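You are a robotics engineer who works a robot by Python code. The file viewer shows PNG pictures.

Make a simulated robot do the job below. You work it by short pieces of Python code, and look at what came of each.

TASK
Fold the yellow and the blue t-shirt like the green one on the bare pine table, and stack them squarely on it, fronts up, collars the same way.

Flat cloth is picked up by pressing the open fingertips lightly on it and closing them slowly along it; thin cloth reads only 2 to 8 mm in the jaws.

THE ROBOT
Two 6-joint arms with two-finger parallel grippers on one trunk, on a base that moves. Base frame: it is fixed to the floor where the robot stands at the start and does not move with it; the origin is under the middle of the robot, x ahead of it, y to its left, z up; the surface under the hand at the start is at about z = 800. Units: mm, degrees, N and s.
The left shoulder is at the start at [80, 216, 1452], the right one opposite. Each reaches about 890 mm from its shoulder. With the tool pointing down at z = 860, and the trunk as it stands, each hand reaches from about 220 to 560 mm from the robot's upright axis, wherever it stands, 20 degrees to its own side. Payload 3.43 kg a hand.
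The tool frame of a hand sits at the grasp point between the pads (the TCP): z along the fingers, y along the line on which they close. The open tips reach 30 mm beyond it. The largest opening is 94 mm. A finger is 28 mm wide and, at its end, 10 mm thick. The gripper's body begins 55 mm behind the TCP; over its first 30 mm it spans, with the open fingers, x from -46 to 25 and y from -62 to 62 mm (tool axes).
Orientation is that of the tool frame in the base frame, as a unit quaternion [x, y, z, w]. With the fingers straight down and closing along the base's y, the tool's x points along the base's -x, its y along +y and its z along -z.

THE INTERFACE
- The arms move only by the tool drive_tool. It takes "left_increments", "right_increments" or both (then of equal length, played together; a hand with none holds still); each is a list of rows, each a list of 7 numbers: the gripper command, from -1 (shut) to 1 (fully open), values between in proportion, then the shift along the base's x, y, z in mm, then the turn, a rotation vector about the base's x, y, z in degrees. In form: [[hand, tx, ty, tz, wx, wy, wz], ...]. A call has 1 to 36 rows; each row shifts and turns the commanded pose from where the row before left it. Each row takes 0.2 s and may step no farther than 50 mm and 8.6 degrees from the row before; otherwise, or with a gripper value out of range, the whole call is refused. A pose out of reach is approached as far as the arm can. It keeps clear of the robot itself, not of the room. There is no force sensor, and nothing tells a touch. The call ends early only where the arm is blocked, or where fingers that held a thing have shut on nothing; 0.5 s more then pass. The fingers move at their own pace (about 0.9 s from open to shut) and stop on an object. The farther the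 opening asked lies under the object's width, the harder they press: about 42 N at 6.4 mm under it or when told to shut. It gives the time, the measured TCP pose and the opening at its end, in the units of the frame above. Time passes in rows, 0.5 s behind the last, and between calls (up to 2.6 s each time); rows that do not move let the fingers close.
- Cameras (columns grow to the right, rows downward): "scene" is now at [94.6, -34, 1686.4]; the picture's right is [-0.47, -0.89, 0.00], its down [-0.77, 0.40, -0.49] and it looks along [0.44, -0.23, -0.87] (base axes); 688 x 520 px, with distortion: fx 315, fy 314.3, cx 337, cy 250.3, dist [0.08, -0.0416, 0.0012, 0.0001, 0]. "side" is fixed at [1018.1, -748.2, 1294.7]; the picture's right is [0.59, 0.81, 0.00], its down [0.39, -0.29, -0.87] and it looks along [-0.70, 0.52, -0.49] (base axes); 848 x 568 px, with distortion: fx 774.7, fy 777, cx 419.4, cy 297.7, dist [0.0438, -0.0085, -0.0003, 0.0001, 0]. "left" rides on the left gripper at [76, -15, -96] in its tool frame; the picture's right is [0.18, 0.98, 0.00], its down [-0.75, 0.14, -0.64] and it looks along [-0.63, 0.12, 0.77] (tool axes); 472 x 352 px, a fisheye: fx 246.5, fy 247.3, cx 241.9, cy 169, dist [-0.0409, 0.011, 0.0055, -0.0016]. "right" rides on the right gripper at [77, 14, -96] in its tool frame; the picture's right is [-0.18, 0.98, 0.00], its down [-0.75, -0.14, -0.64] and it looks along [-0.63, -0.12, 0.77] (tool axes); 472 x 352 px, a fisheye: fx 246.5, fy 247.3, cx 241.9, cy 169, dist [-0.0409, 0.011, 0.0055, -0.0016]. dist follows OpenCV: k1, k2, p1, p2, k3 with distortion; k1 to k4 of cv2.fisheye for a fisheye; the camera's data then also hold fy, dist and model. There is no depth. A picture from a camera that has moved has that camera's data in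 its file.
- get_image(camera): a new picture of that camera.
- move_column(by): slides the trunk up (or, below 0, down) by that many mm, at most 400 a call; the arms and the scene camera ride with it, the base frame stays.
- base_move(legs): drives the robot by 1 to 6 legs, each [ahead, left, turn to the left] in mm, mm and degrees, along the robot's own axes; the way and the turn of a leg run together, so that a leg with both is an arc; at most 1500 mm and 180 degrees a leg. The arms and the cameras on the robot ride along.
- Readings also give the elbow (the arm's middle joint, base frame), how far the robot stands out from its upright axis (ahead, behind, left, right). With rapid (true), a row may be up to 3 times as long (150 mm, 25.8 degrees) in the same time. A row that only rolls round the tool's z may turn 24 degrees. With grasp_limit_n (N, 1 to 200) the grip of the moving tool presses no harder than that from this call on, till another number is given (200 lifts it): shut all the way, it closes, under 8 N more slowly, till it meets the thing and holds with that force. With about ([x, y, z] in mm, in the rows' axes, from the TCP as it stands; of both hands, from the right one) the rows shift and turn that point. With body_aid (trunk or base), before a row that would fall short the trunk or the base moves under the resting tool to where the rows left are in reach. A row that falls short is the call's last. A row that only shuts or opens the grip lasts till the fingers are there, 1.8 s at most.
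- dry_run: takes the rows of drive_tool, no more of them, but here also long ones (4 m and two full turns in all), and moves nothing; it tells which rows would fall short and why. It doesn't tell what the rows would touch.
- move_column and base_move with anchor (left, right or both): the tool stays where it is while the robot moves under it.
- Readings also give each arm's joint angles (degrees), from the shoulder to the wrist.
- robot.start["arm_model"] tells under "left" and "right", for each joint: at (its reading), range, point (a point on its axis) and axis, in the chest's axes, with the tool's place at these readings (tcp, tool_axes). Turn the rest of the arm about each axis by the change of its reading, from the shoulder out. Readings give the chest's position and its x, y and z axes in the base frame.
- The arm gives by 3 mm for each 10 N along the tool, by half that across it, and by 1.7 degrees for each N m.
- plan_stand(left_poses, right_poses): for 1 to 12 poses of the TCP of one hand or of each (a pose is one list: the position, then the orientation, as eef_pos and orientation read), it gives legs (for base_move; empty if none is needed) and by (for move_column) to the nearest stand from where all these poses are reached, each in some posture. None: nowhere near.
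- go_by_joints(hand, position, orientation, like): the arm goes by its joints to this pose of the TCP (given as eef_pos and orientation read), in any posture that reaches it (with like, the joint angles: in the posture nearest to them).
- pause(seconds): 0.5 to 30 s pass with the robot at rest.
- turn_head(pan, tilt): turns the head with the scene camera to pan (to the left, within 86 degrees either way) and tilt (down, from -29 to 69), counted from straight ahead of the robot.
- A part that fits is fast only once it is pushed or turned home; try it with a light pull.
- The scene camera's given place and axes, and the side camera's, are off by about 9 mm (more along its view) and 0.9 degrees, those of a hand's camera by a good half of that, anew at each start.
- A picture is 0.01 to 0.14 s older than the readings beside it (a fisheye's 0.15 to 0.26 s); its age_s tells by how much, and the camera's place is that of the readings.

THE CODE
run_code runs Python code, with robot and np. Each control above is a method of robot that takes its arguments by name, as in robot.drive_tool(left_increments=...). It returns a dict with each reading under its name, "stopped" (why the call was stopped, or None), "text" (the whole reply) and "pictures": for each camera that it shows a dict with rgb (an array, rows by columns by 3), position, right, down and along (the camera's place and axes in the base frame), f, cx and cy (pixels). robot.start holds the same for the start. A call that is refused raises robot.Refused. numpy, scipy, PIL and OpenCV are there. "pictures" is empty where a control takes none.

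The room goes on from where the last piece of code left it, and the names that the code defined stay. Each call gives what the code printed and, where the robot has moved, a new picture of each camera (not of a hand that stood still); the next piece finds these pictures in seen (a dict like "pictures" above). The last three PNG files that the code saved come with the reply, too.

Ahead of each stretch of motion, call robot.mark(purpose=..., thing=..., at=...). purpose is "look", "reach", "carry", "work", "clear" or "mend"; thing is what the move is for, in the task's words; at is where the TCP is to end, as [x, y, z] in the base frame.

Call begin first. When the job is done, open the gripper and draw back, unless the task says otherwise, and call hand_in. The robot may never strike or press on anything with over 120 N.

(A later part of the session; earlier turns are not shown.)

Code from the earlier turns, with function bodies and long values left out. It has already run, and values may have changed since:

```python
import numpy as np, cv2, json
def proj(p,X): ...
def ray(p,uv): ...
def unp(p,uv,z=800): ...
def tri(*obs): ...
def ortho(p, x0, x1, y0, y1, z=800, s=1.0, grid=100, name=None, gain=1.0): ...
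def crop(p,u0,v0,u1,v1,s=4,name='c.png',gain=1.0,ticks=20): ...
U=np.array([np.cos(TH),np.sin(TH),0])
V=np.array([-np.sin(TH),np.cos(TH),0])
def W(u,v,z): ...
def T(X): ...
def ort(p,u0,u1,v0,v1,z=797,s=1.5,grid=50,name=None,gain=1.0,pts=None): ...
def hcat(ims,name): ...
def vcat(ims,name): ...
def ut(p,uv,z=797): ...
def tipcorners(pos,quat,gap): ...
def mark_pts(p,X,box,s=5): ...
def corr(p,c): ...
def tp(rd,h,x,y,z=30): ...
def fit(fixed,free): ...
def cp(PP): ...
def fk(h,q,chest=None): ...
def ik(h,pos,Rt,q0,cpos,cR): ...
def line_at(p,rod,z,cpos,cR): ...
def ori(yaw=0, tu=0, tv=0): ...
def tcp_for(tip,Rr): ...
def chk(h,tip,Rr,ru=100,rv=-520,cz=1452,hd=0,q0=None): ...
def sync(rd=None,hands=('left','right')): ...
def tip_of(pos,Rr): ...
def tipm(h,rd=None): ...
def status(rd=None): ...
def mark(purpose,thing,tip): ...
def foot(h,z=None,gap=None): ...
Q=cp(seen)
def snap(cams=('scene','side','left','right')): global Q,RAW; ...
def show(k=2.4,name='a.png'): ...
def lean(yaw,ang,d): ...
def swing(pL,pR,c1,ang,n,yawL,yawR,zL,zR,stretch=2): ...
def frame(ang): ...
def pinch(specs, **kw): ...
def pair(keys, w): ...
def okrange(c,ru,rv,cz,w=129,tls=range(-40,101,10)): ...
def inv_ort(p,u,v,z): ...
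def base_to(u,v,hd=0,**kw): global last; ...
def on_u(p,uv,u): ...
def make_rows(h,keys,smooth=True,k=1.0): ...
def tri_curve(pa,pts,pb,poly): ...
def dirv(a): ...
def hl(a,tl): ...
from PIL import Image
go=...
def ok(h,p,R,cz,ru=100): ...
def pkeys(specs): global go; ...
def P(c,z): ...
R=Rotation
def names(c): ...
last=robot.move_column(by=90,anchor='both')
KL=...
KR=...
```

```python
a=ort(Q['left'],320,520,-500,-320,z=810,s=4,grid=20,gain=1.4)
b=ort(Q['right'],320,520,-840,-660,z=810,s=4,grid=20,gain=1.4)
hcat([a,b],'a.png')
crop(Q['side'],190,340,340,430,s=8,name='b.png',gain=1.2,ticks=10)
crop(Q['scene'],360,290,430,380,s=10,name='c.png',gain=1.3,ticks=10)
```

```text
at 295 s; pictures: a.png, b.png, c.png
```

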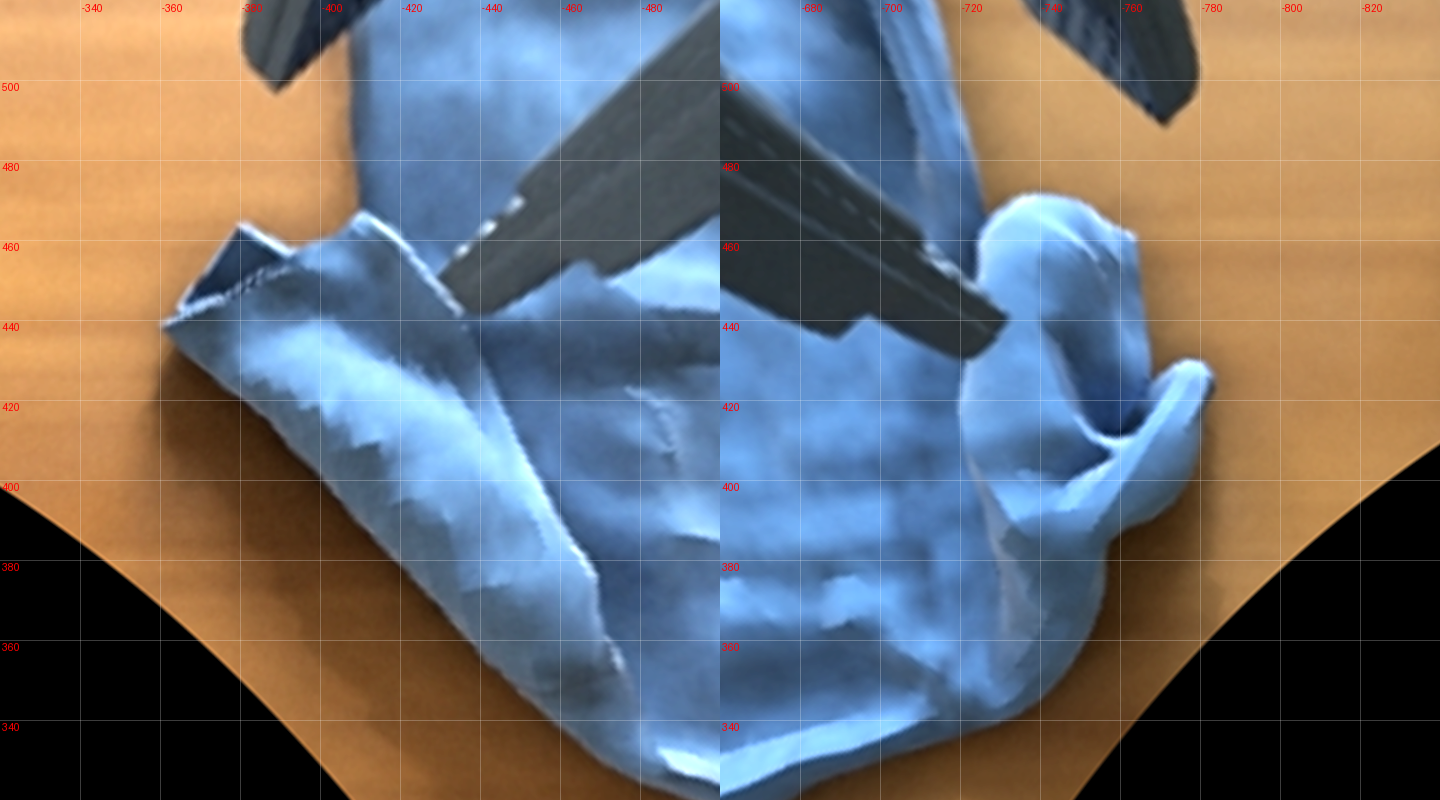

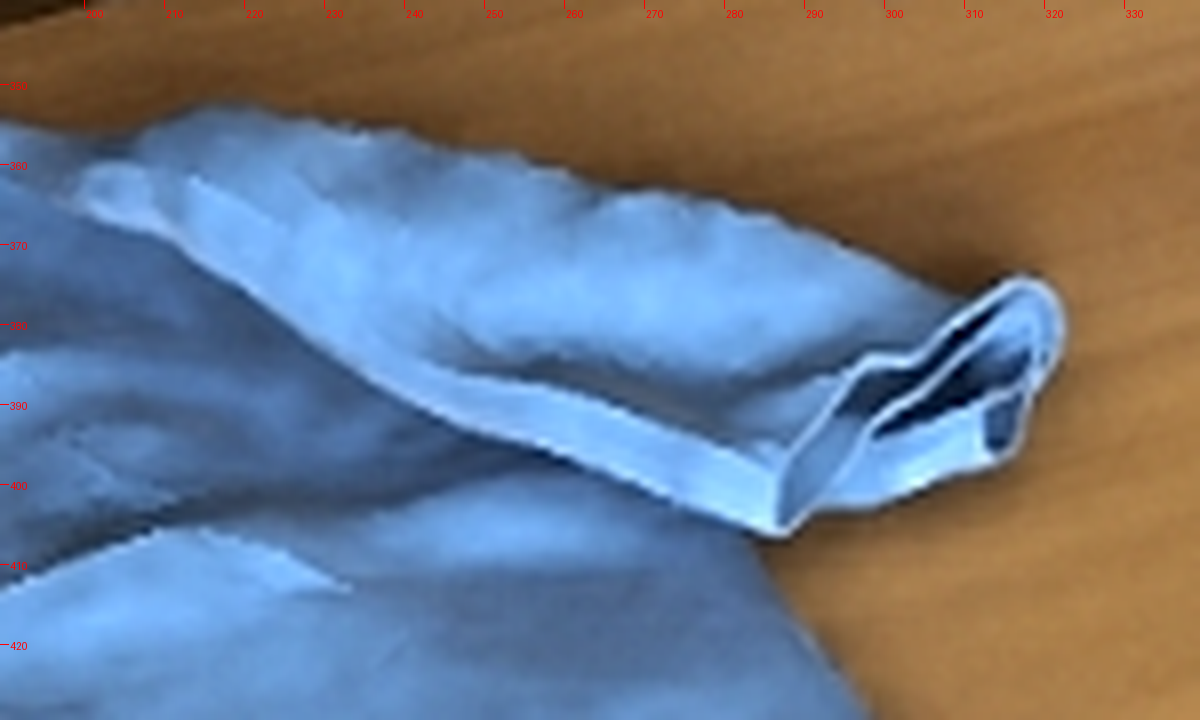

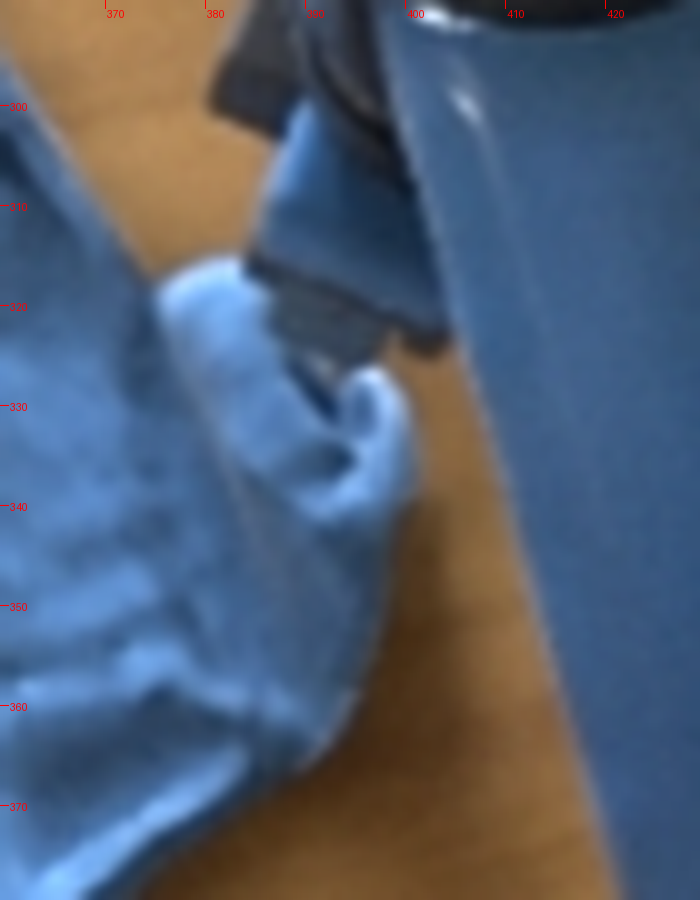

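```python
for n,a,b in [('top corner upper',(243,117),(286.7,398.5)),('top corner lower',(244,120),(287,406)),('fold',(270,64),(319,375)),('underarm up',(268,98),(312,391)),('underarm low',(268.5,99),(313,397))]:
    print(n,tri((Q['left'],a),(Q['side'],b)))
print(np.round(ut(Q['side'],(290,416),800)), np.round(ut(Q['left'],(260,135),803)))
print('R tip',tri((Q['right'],(242,60)),(Q['scene'],(396.5,327))))
print('R top',tri((Q['right'],(255,127)),(Q['scene'],(379,316))))
print('R notch',tri((Q['right'],(275,61)),(Q['scene'],(394,333))))
print('R shoulder',tri((Q['right'],(345,25)),(Q['scene'],(392,363))))
```

```text
top corner upper (array([ 394.4, -475.3,  813.7]), [0.6, 0.6])
top corner lower (array([ 399.6, -478.6,  808.6]), [1.0, 1.0])
fold (array([ 375.6, -424.8,  812.3]), [0.5, 0.5])
underarm up (array([ 397.5, -446.9,  812.7]), [0.5, 0.5])
underarm low (array([ 400.9, -448.3,  807.5]), [0.7, 0.7])
[[ 477. -409.  800.]] [[ 496. -411.  803.]]
R tip (array([ 303.4, -837.2,  799.7]), [0.5, 0.5])
R top (array([ 343.7, -800.6,  822.9]), [1.6, 1.6])
R notch (array([ 286.6, -817.6,  817.9]), [1.4, 1.4])
R shoulder (array([ 225.5, -780.9,  791.4]), [0.2, 0.2])
at 295 s; pictures: none, as the robot has not moved
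```

```python
import cv2
ims=[robot.get_image(camera='right')['pictures']['right']['rgb'].astype(float) for _ in range(6)]
m=np.mean(ims,0)
g=m[15:145,222:385].mean(2)
g=np.clip((g-40)/(190-40),0,1)*255
g=cv2.resize(g,None,fx=8,fy=8,interpolation=cv2.INTER_CUBIC)
bl=cv2.GaussianBlur(g,(0,0),14)
Image.fromarray(np.clip(g+1.2*(g-bl),0,255).astype(np.uint8)).save('a.png')
```

```text
at 295 s; pictures: a.png
```

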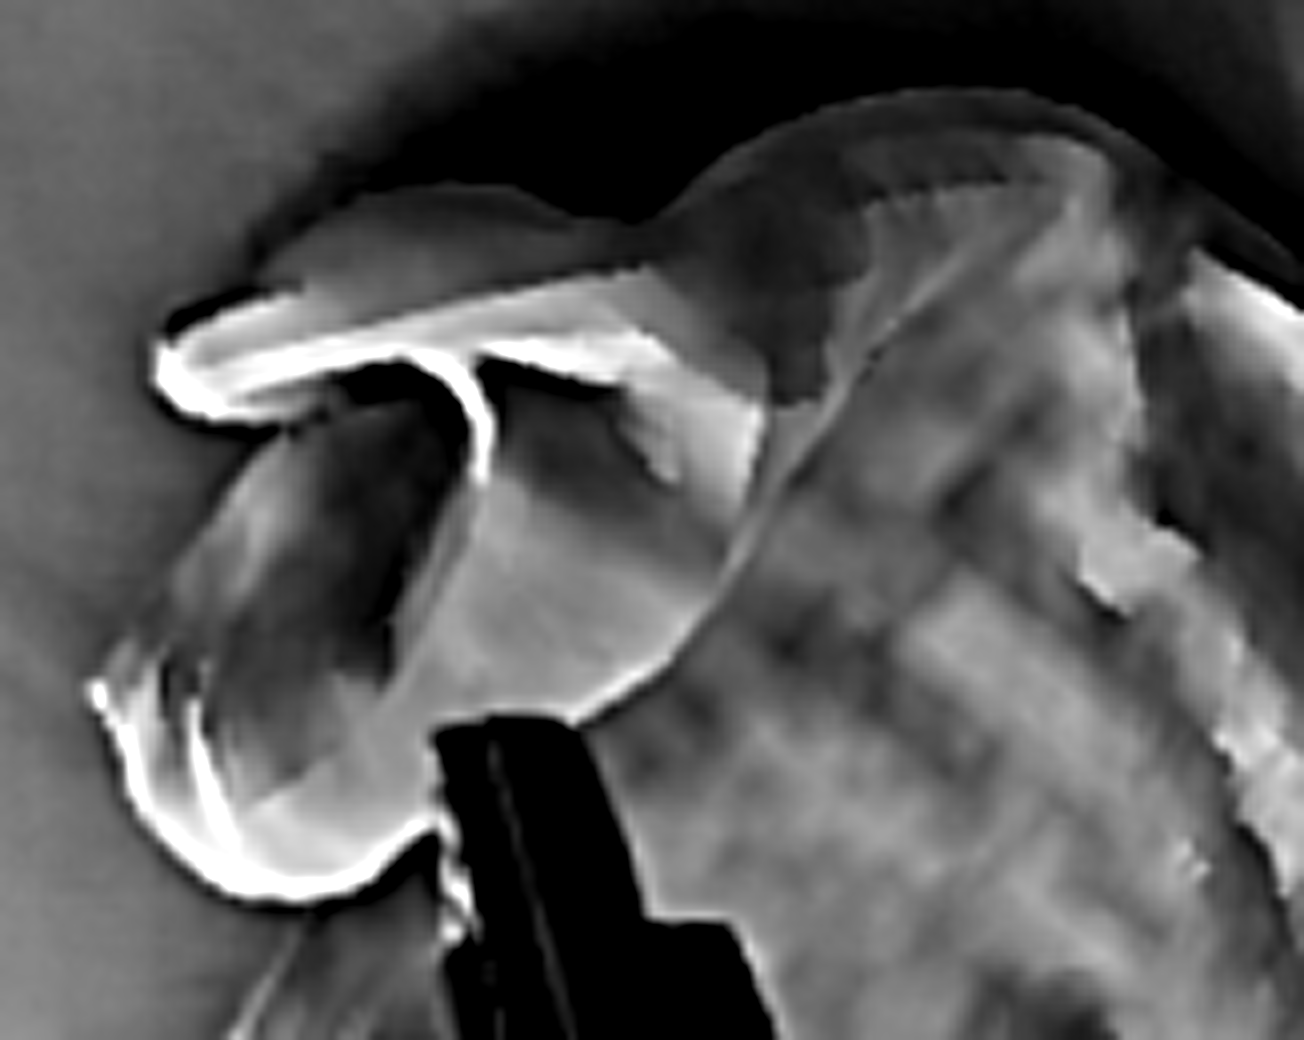

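```python
mark('reach','sleeve corners of the blue t-shirt',(459,-415,835))
R0=Q['right']
go([(6,(459.5,-415,836),ori(-90,0),27)],[(6,(461,-748,842),ori(90,0),30)])
snap()
a=ort(Q['left'],400,520,-470,-350,z=810,s=5,grid=20,gain=1.4,pts=foot('left'))
b=ort(Q['right'],400,520,-810,-690,z=810,s=5,grid=20,gain=1.4,pts=foot('right'))
hcat([a,b],'a.png')
crop(Q['right'],180,20,420,220,s=5,name='b.png',gain=1.4)
```

```text
Traceback (most recent call last):
  File "code113", line 3, in <module>
    go([(6,(459.5,-415,836),ori(-90,0),27)],[(6,(461,-748,842),ori(90,0),30)])
                            ~~~^^^^^^^
  File "code13", line 7, in ori
    return R.from_rotvec(np.radians(-tu*V+tv*U))*R.from_rotvec([0,0,np.radians(yaw)])*R0
           ~~~~~~~~~~~~~~~~~~~~~~~~~~~~~~~~~~~~~~~~~~~~~~~~~~~~~~~~~~~~~~~~~~~~~~~~~~^~~
TypeError: Argument 'other' has incorrect type (expected scipy.spatial.transform._rotation.Rotation, got dict)
at 295 s; pictures: none, as the robot has not moved
```

```python
QR0=R0
print(U,V)
ang=np.degrees(np.arctan2(U[1],U[0]))
R0=R.from_rotvec([0,0,np.radians(ang)])*R.from_quat([0,1,0,0])
print([k for k in last.keys()])
qs={h:(last[h+'_orientation'] if h+'_orientation' in last else last[h]['orientation']) for h in ('left','right')}
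e1=np.degrees((ori(50,2)*R.from_quat(qs['right']).inv()).magnitude()); e2=np.degrees((ori(-48,2)*R.from_quat(qs['left']).inv()).magnitude())
print(ang,e1,e2)
assert e1<0.7 and e2<0.7
go([(6,(459.5,-415,836),ori(-90,0),27)],[(6,(461,-748,842),ori(90,0),30)])
snap()
a=ort(Q['left'],400,520,-470,-350,z=810,s=5,grid=20,gain=1.4,pts=foot('left'))
b=ort(Q['right'],400,520,-810,-690,z=810,s=5,grid=20,gain=1.4,pts=foot('right'))
hcat([a,b],'a.png')
crop(Q['right'],180,20,420,220,s=5,name='b.png',gain=1.4)
```

```text
[ 0.98768834 -0.15643447  0.        ] [0.15643447 0.98768834 0.        ]
['stopped', 'text', 't', 'left_eef_pos', 'left_orientation', 'left_finger_gap', 'left_joint angles', 'left_elbow', 'right_eef_pos', 'right_orientation', 'right_finger_gap', 'right_joint angles', 'right_elbow', "left joints allow a turn about the tool's z of", "right joints allow a turn about the tool's z of", 'trunk travel left (down, up)', 'robot x, y, heading', 'stands out', 'chest position', 'chest axes', 'head pan, tilt', 'pictures']
-9.0 0.272948468519119 0.40507378979906516
left tip [ 459.  -415.4  836.9] err [-0.7 -0.6  0.9] 0.5 gap 26.8 q [-17.9, -10.3, 0.0, 108.0, -0.3, -97.4, -72.0]
right tip [ 461.8 -747.6  842.5] err [0.7 0.5 0.5] 0.4 gap 30.0 q [-2.2, -11.7, 0.0, 110.3, -0.2, -98.5, -88.3]
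t 297.2 chest [  99.9 -541.1 1429.1] stopped None
at 297 s; pictures: scene, right, left, side, a.png, b.png
```

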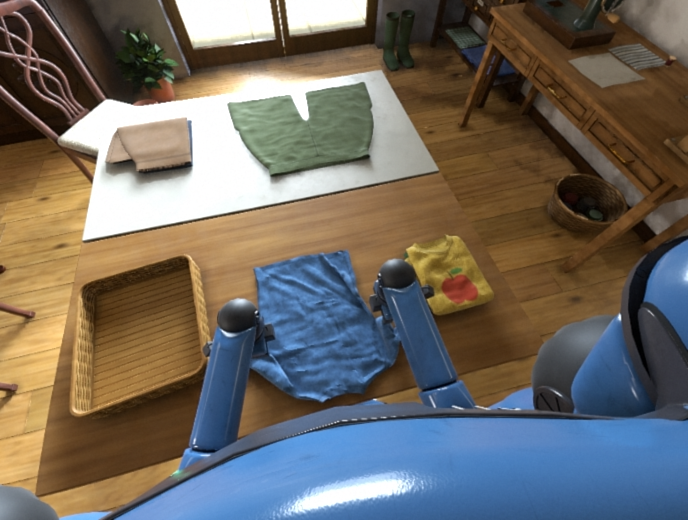

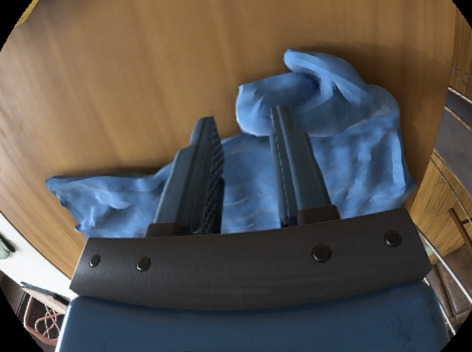

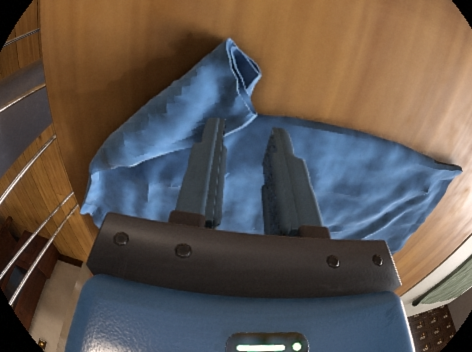

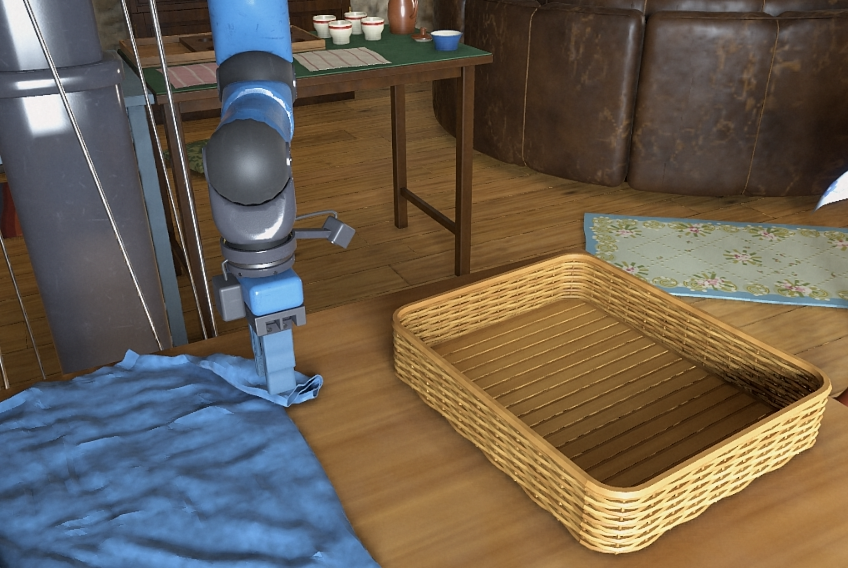

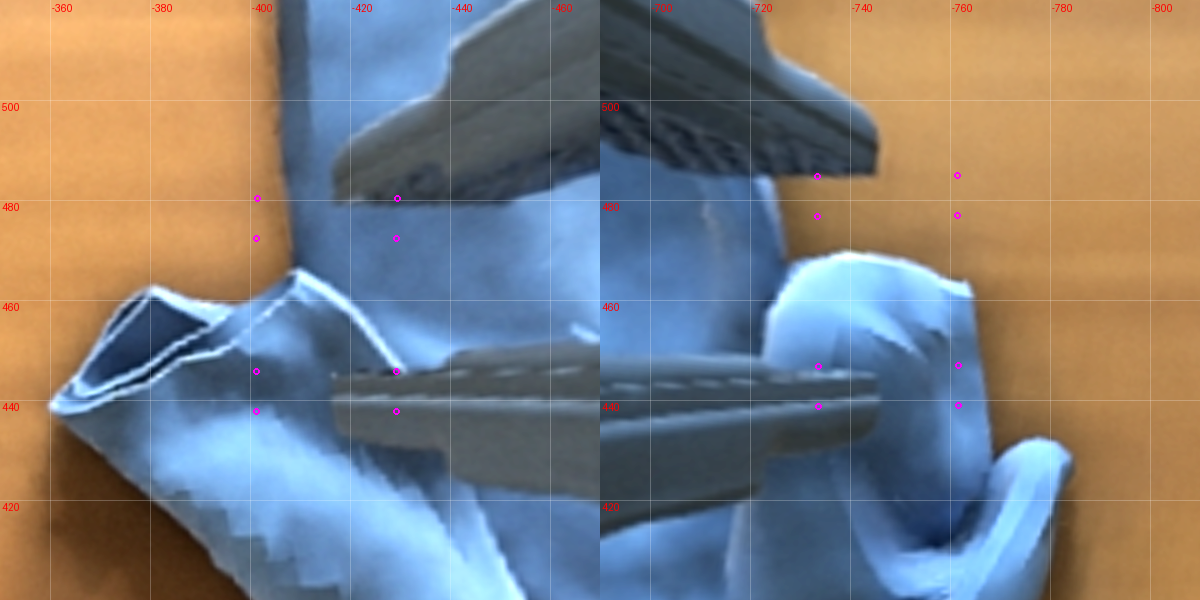

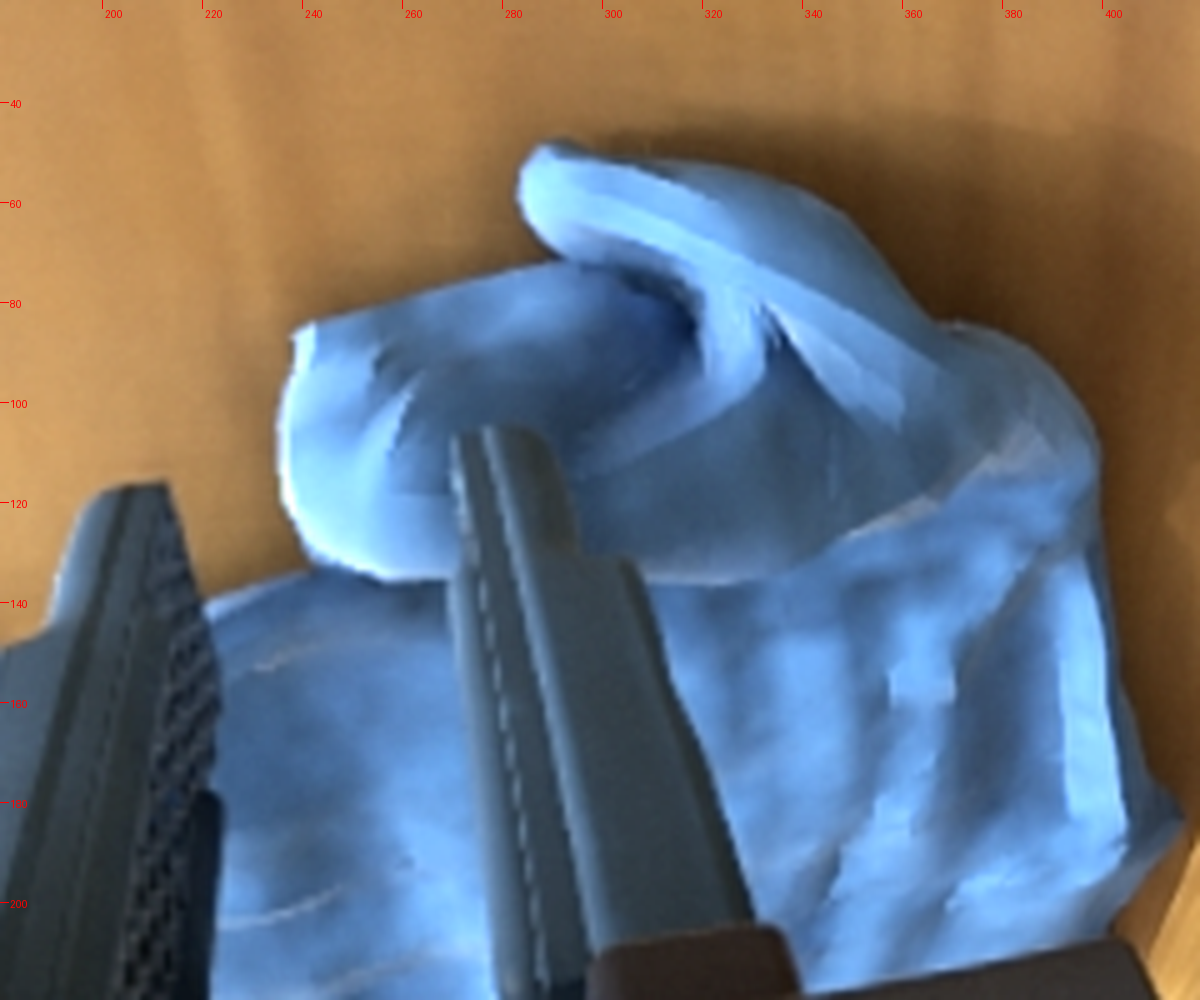

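```python
KL=[(2,(458,-412,815),ori(-90,0),27),(4,(458,-412,807),None,27),(5,None,None,23),(8,(456,-412,807),None,13),(9,None,None,0),(12,(454,-412,807),None,0)]
KR=[(2,(460,-753,815),ori(90,-6),29),(4,(460,-753,804.8),None,29),(5,None,None,24),(8,(456,-753,805),None,13),(9,None,None,0),(12,(453,-753,805.5),None,0)]
go(KL,KR,smooth=False)
mark('work','spread the sleeves of the blue t-shirt',(430,-385,850))
go([(4,(432,-388,850),ori(-108,2),0)],[(4,(432,-776,848),ori(105,2),0)])
snap()
ort(Q['scene'],280,620,-900,-280,z=805,s=1.8,grid=50,name='a.png',gain=1.3)
```

```text
left tip [ 454.1 -411.8  807.8] err [-0.1  0.1  0.8] 0.4 gap 2.0 q [-17.5, -11.1, 0.0, 103.5, -0.2, -92.2, -72.2]
right tip [ 453.1 -752.7  806.8] err [0.  0.4 1.3] 0.4 gap 2.4 q [-1.1, -9.2, 0.0, 101.4, 0.0, -98.0, -89.3]
t 301.1 chest [ 100.1 -541.2 1429.1] stopped None
left tip [ 431.4 -388.1  850.7] err [-0.6 -0.1  0.7] 0.1 gap 2.0 q [-14.3, -16.8, 0.0, 116.0, -0.6, -97.2, -93.6]
right tip [ 432.4 -775.1  848.7] err [0.3 0.8 0.7] 0.3 gap 2.4 q [4.2, -17.7, 0.0, 116.3, 0.2, -96.4, -109.5]
t 302.6 chest [ 100.3 -541.2 1429.1] stopped None
at 303 s; pictures: scene, right, left, side, a.png
```

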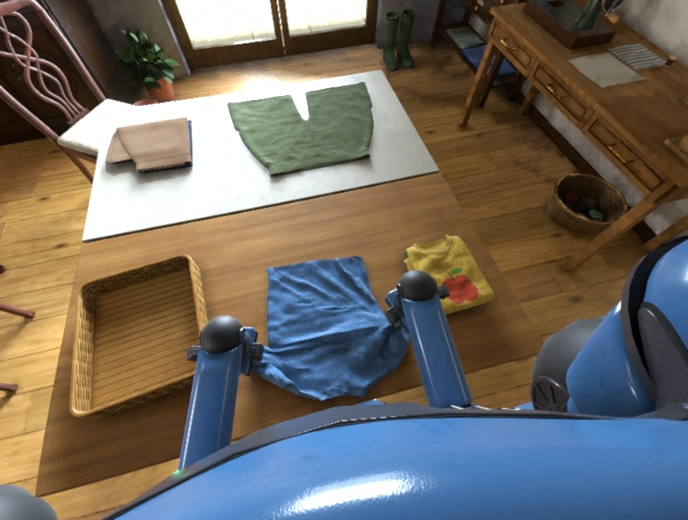

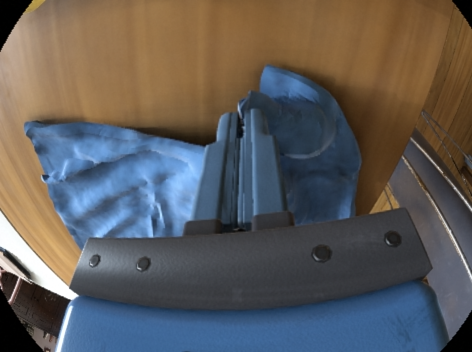

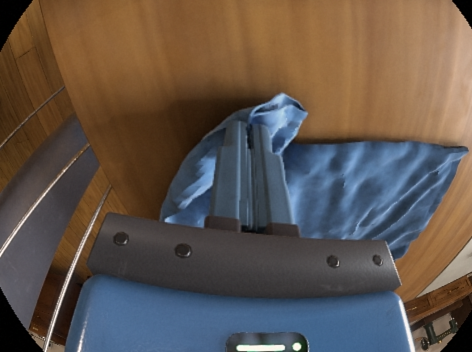

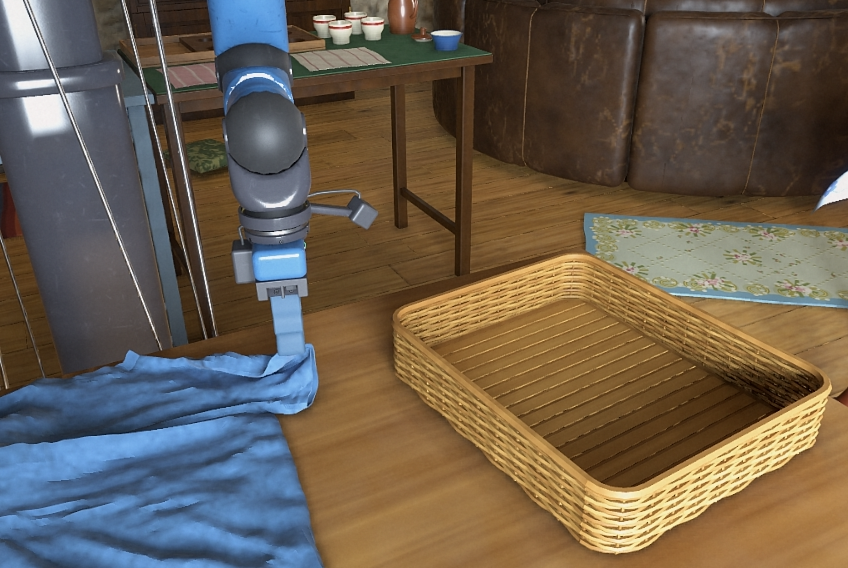

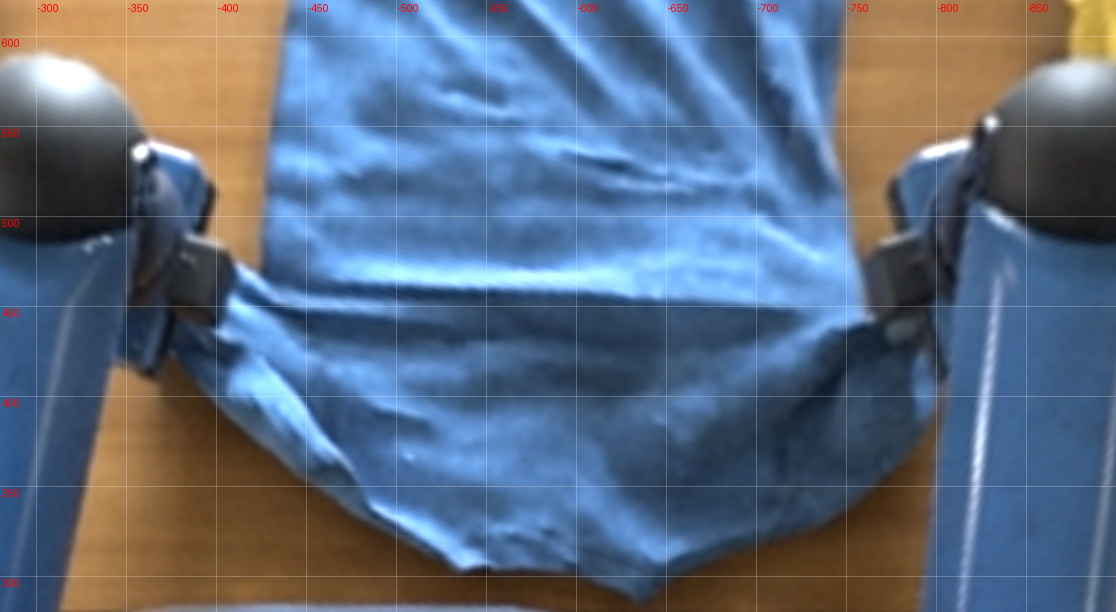

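```python
crop(Q['right'],180,40,400,240,s=5,name='a.png',gain=1.6)
a=ort(Q['left'],300,520,-500,-320,z=805,s=4,grid=20,gain=1.5)
b=ort(Q['right'],300,520,-850,-670,z=805,s=4,grid=20,gain=1.5)
hcat([a,b],'b.png')
crop(Q['side'],190,320,340,440,s=7,name='c.png',gain=1.2,ticks=10)
```

```text
at 303 s; pictures: a.png, b.png, c.png
```

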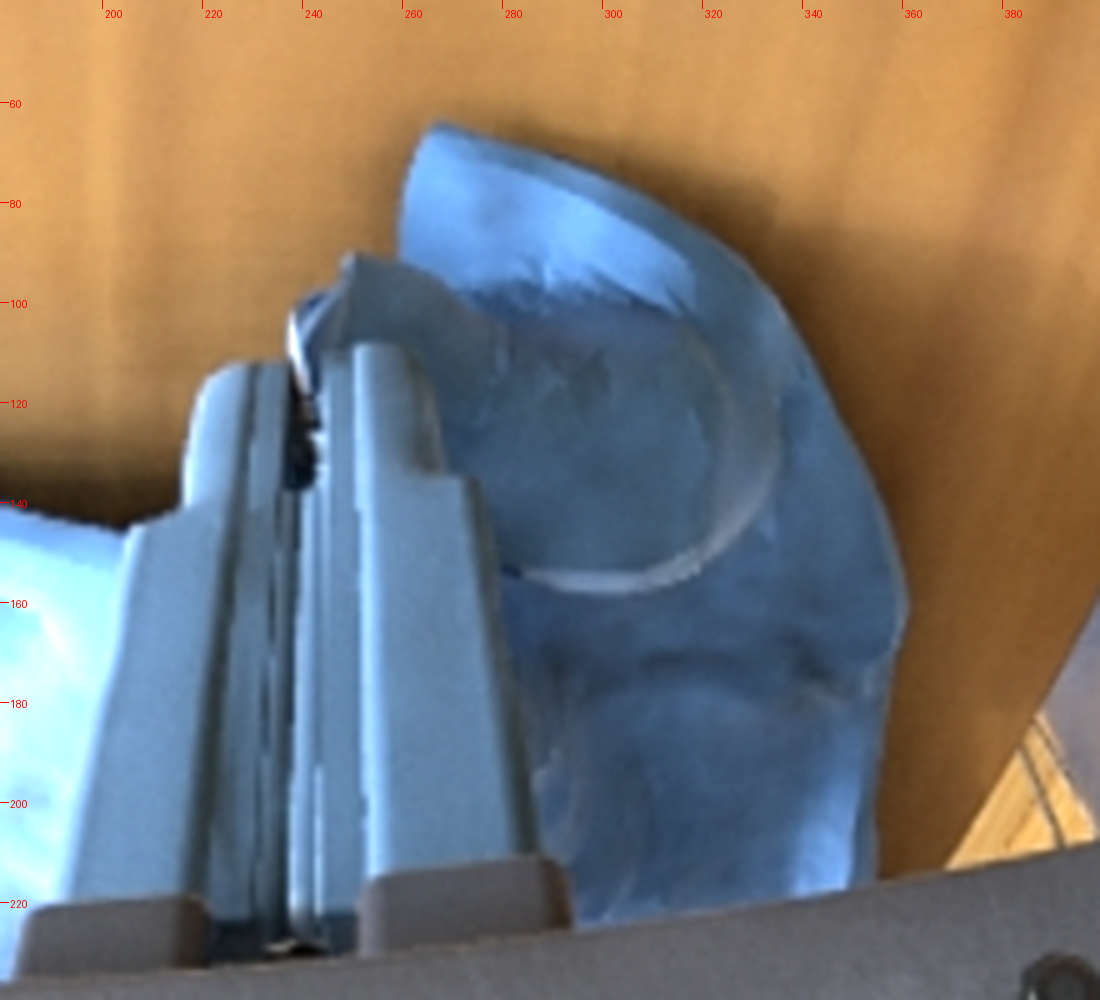

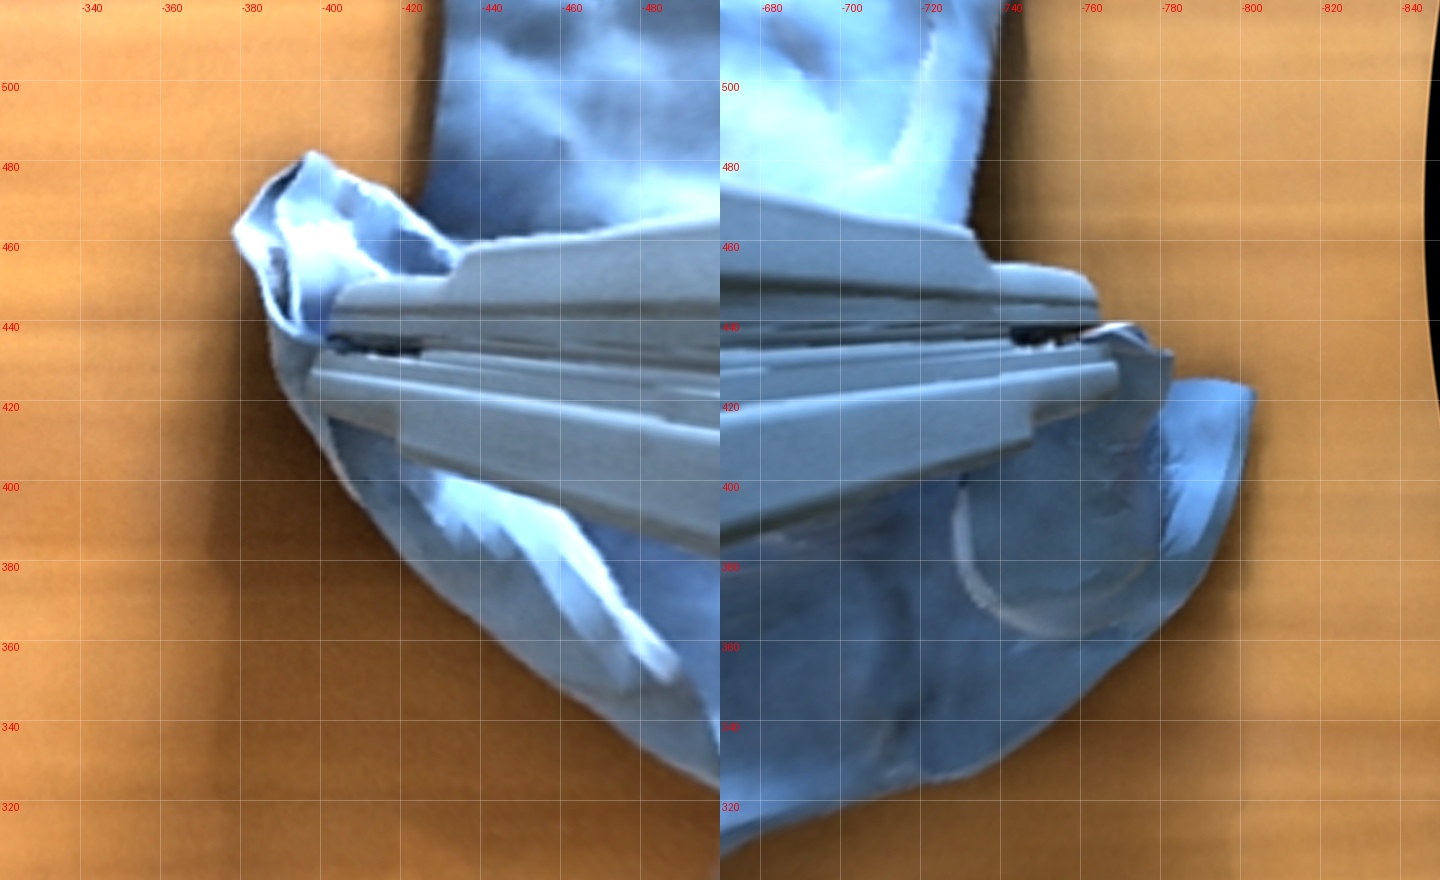

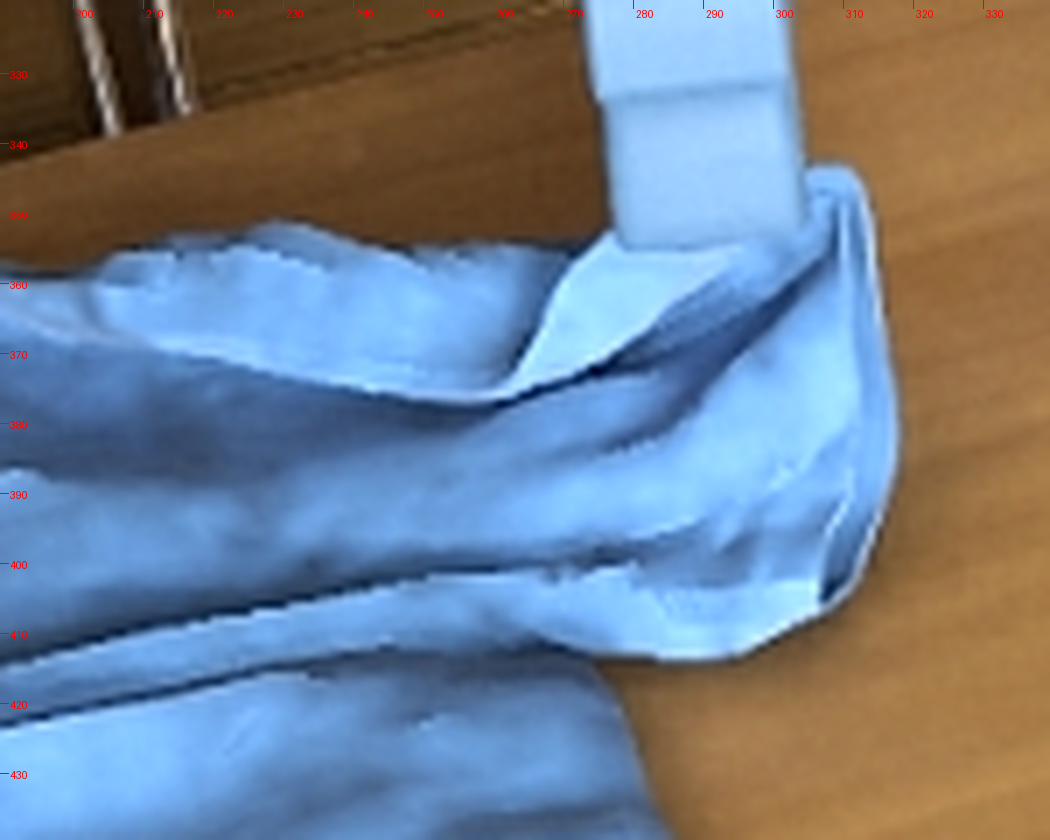

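```python
mark('work','spread the sleeves of the blue t-shirt',(392,-352,822))
go([(3,(407,-368,846),ori(-126,2),0),(6,(392,-352,822),ori(-145,2),0)],[(3,(455,-778,832),ori(108,-4),0),(6,(468,-778,807),ori(112,-12),0)])
snap()
ort(Q['scene'],280,780,-900,-280,z=805,s=1.8,grid=50,name='a.png',gain=1.3)
a=ort(Q['left'],300,520,-500,-320,z=805,s=4,grid=20,gain=1.5)
b=ort(Q['right'],300,520,-850,-670,z=805,s=4,grid=20,gain=1.5)
hcat([a,b],'b.png')
```

```text
left tip [ 391.8 -351.9  821.9] err [-0.3  0.2 -0.1] 0.3 gap 2.0 q [-6.9, -24.3, 0.0, 116.1, 0.0, -89.6, -138.0]
right tip [ 468.7 -777.   807.2] err [0.6 1.1 0.3] 0.4 gap 2.4 q [3.1, -2.8, 0.0, 94.4, -0.9, -103.4, -115.6]
t 304.4 chest [ 100.3 -541.2 1429.1] stopped None
at 305 s; pictures: scene, right, left, side, a.png, b.png
```

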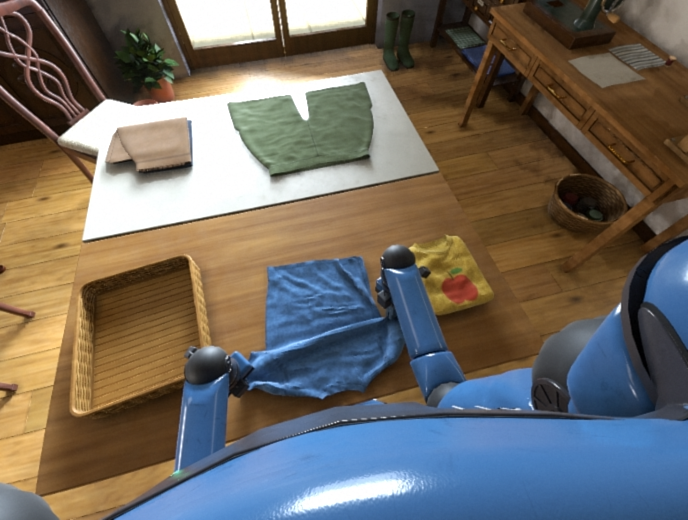

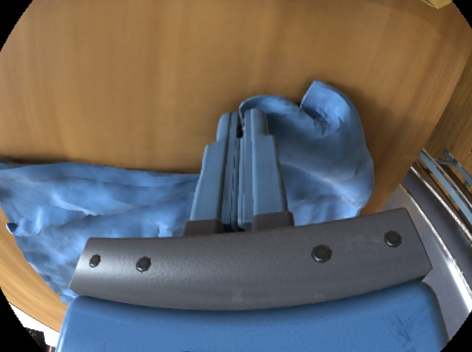

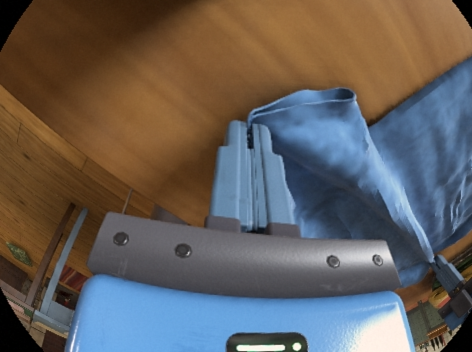

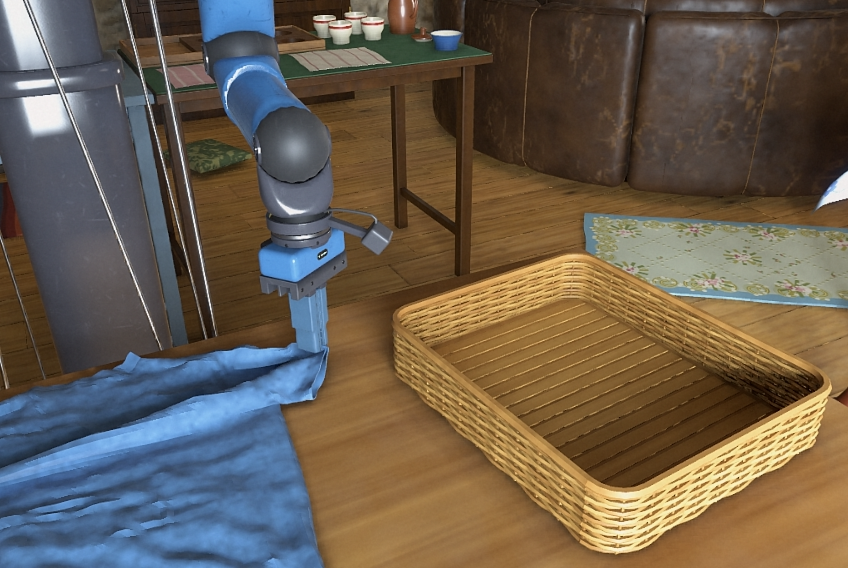

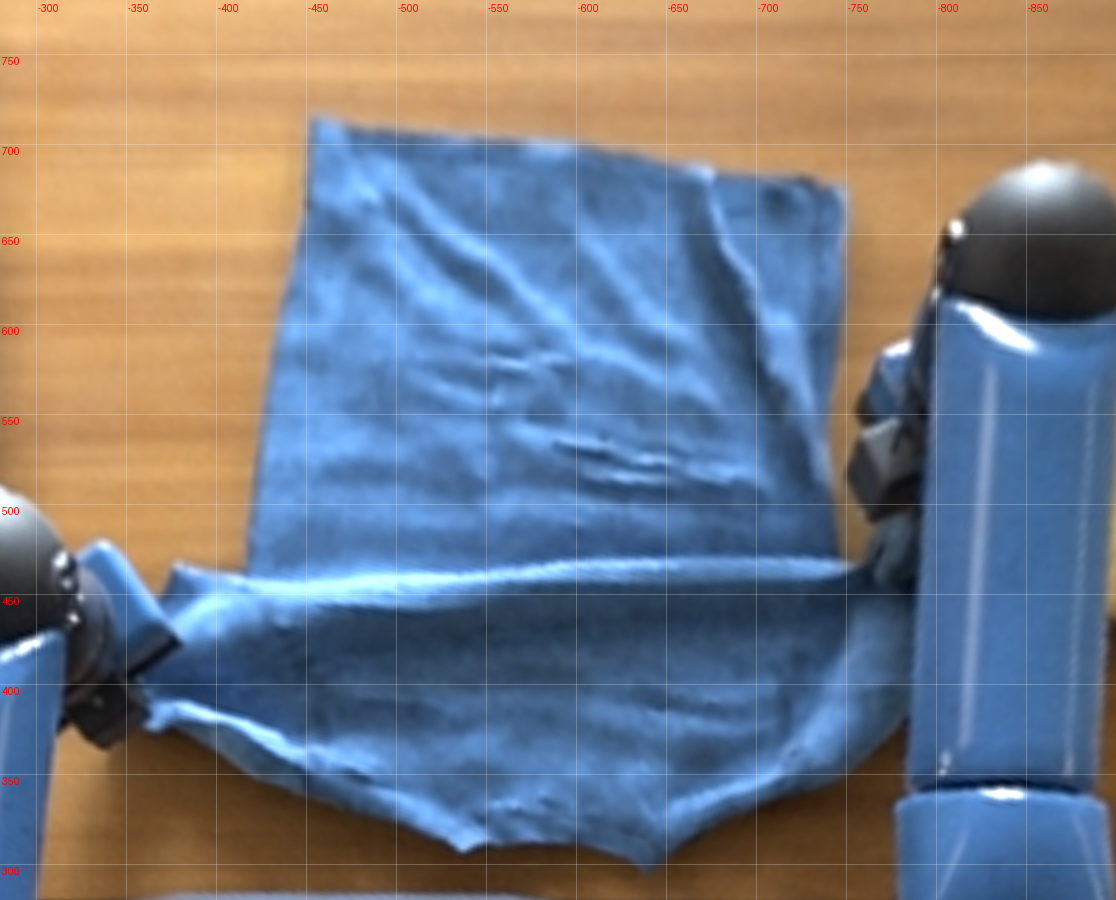

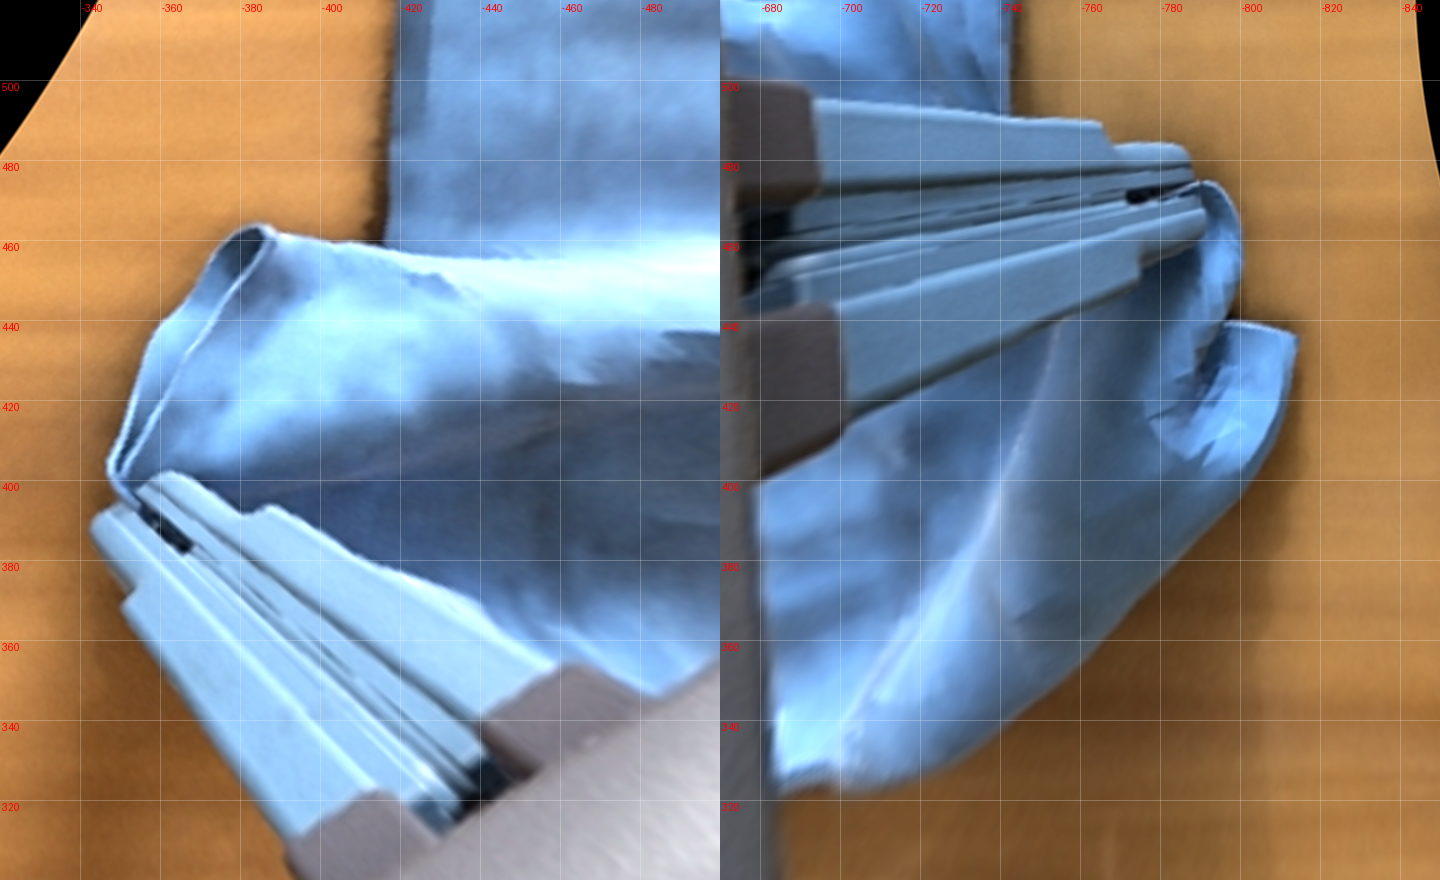

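```python
mark('clear','right sleeve of the blue t-shirt',(490,-772,835))
go([(3,(388,-358,818),None,0),(5,None,None,0)],[(2,(469,-776,806),None,20),(4,(486,-772,809),ori(110,-9),22),(5,(490,-770,830),ori(104,-6),26)],quiet=True)
mark('reach','hem of the blue t-shirt',(672,-600,835))
go(None,[(4,(545,-722,870),ori(72,0),55),(13,(672,-600,835),ori(-4,0),88)])
snap()
ort(Q['scene'],280,780,-900,-280,z=805,s=1.8,grid=50,name='a.png',gain=1.3)
```

```text
left tip [ 387.6 -357.9  818.4] err [-0.5  0.2  0.4] 0.3 gap 2.0 q [-8.9, -24.8, 0.0, 115.8, -0.1, -88.8, -135.9]
right tip [ 672.6 -599.2  835.6] err [0.7 1.  0.6] 0.4 gap 88.0 q [-18.0, 28.2, 0.0, 58.3, -0.3, -86.8, 21.9]
t 310.4 chest [ 100.7 -540.9 1429.1] stopped None
at 311 s; pictures: scene, right, left, side, a.png
```

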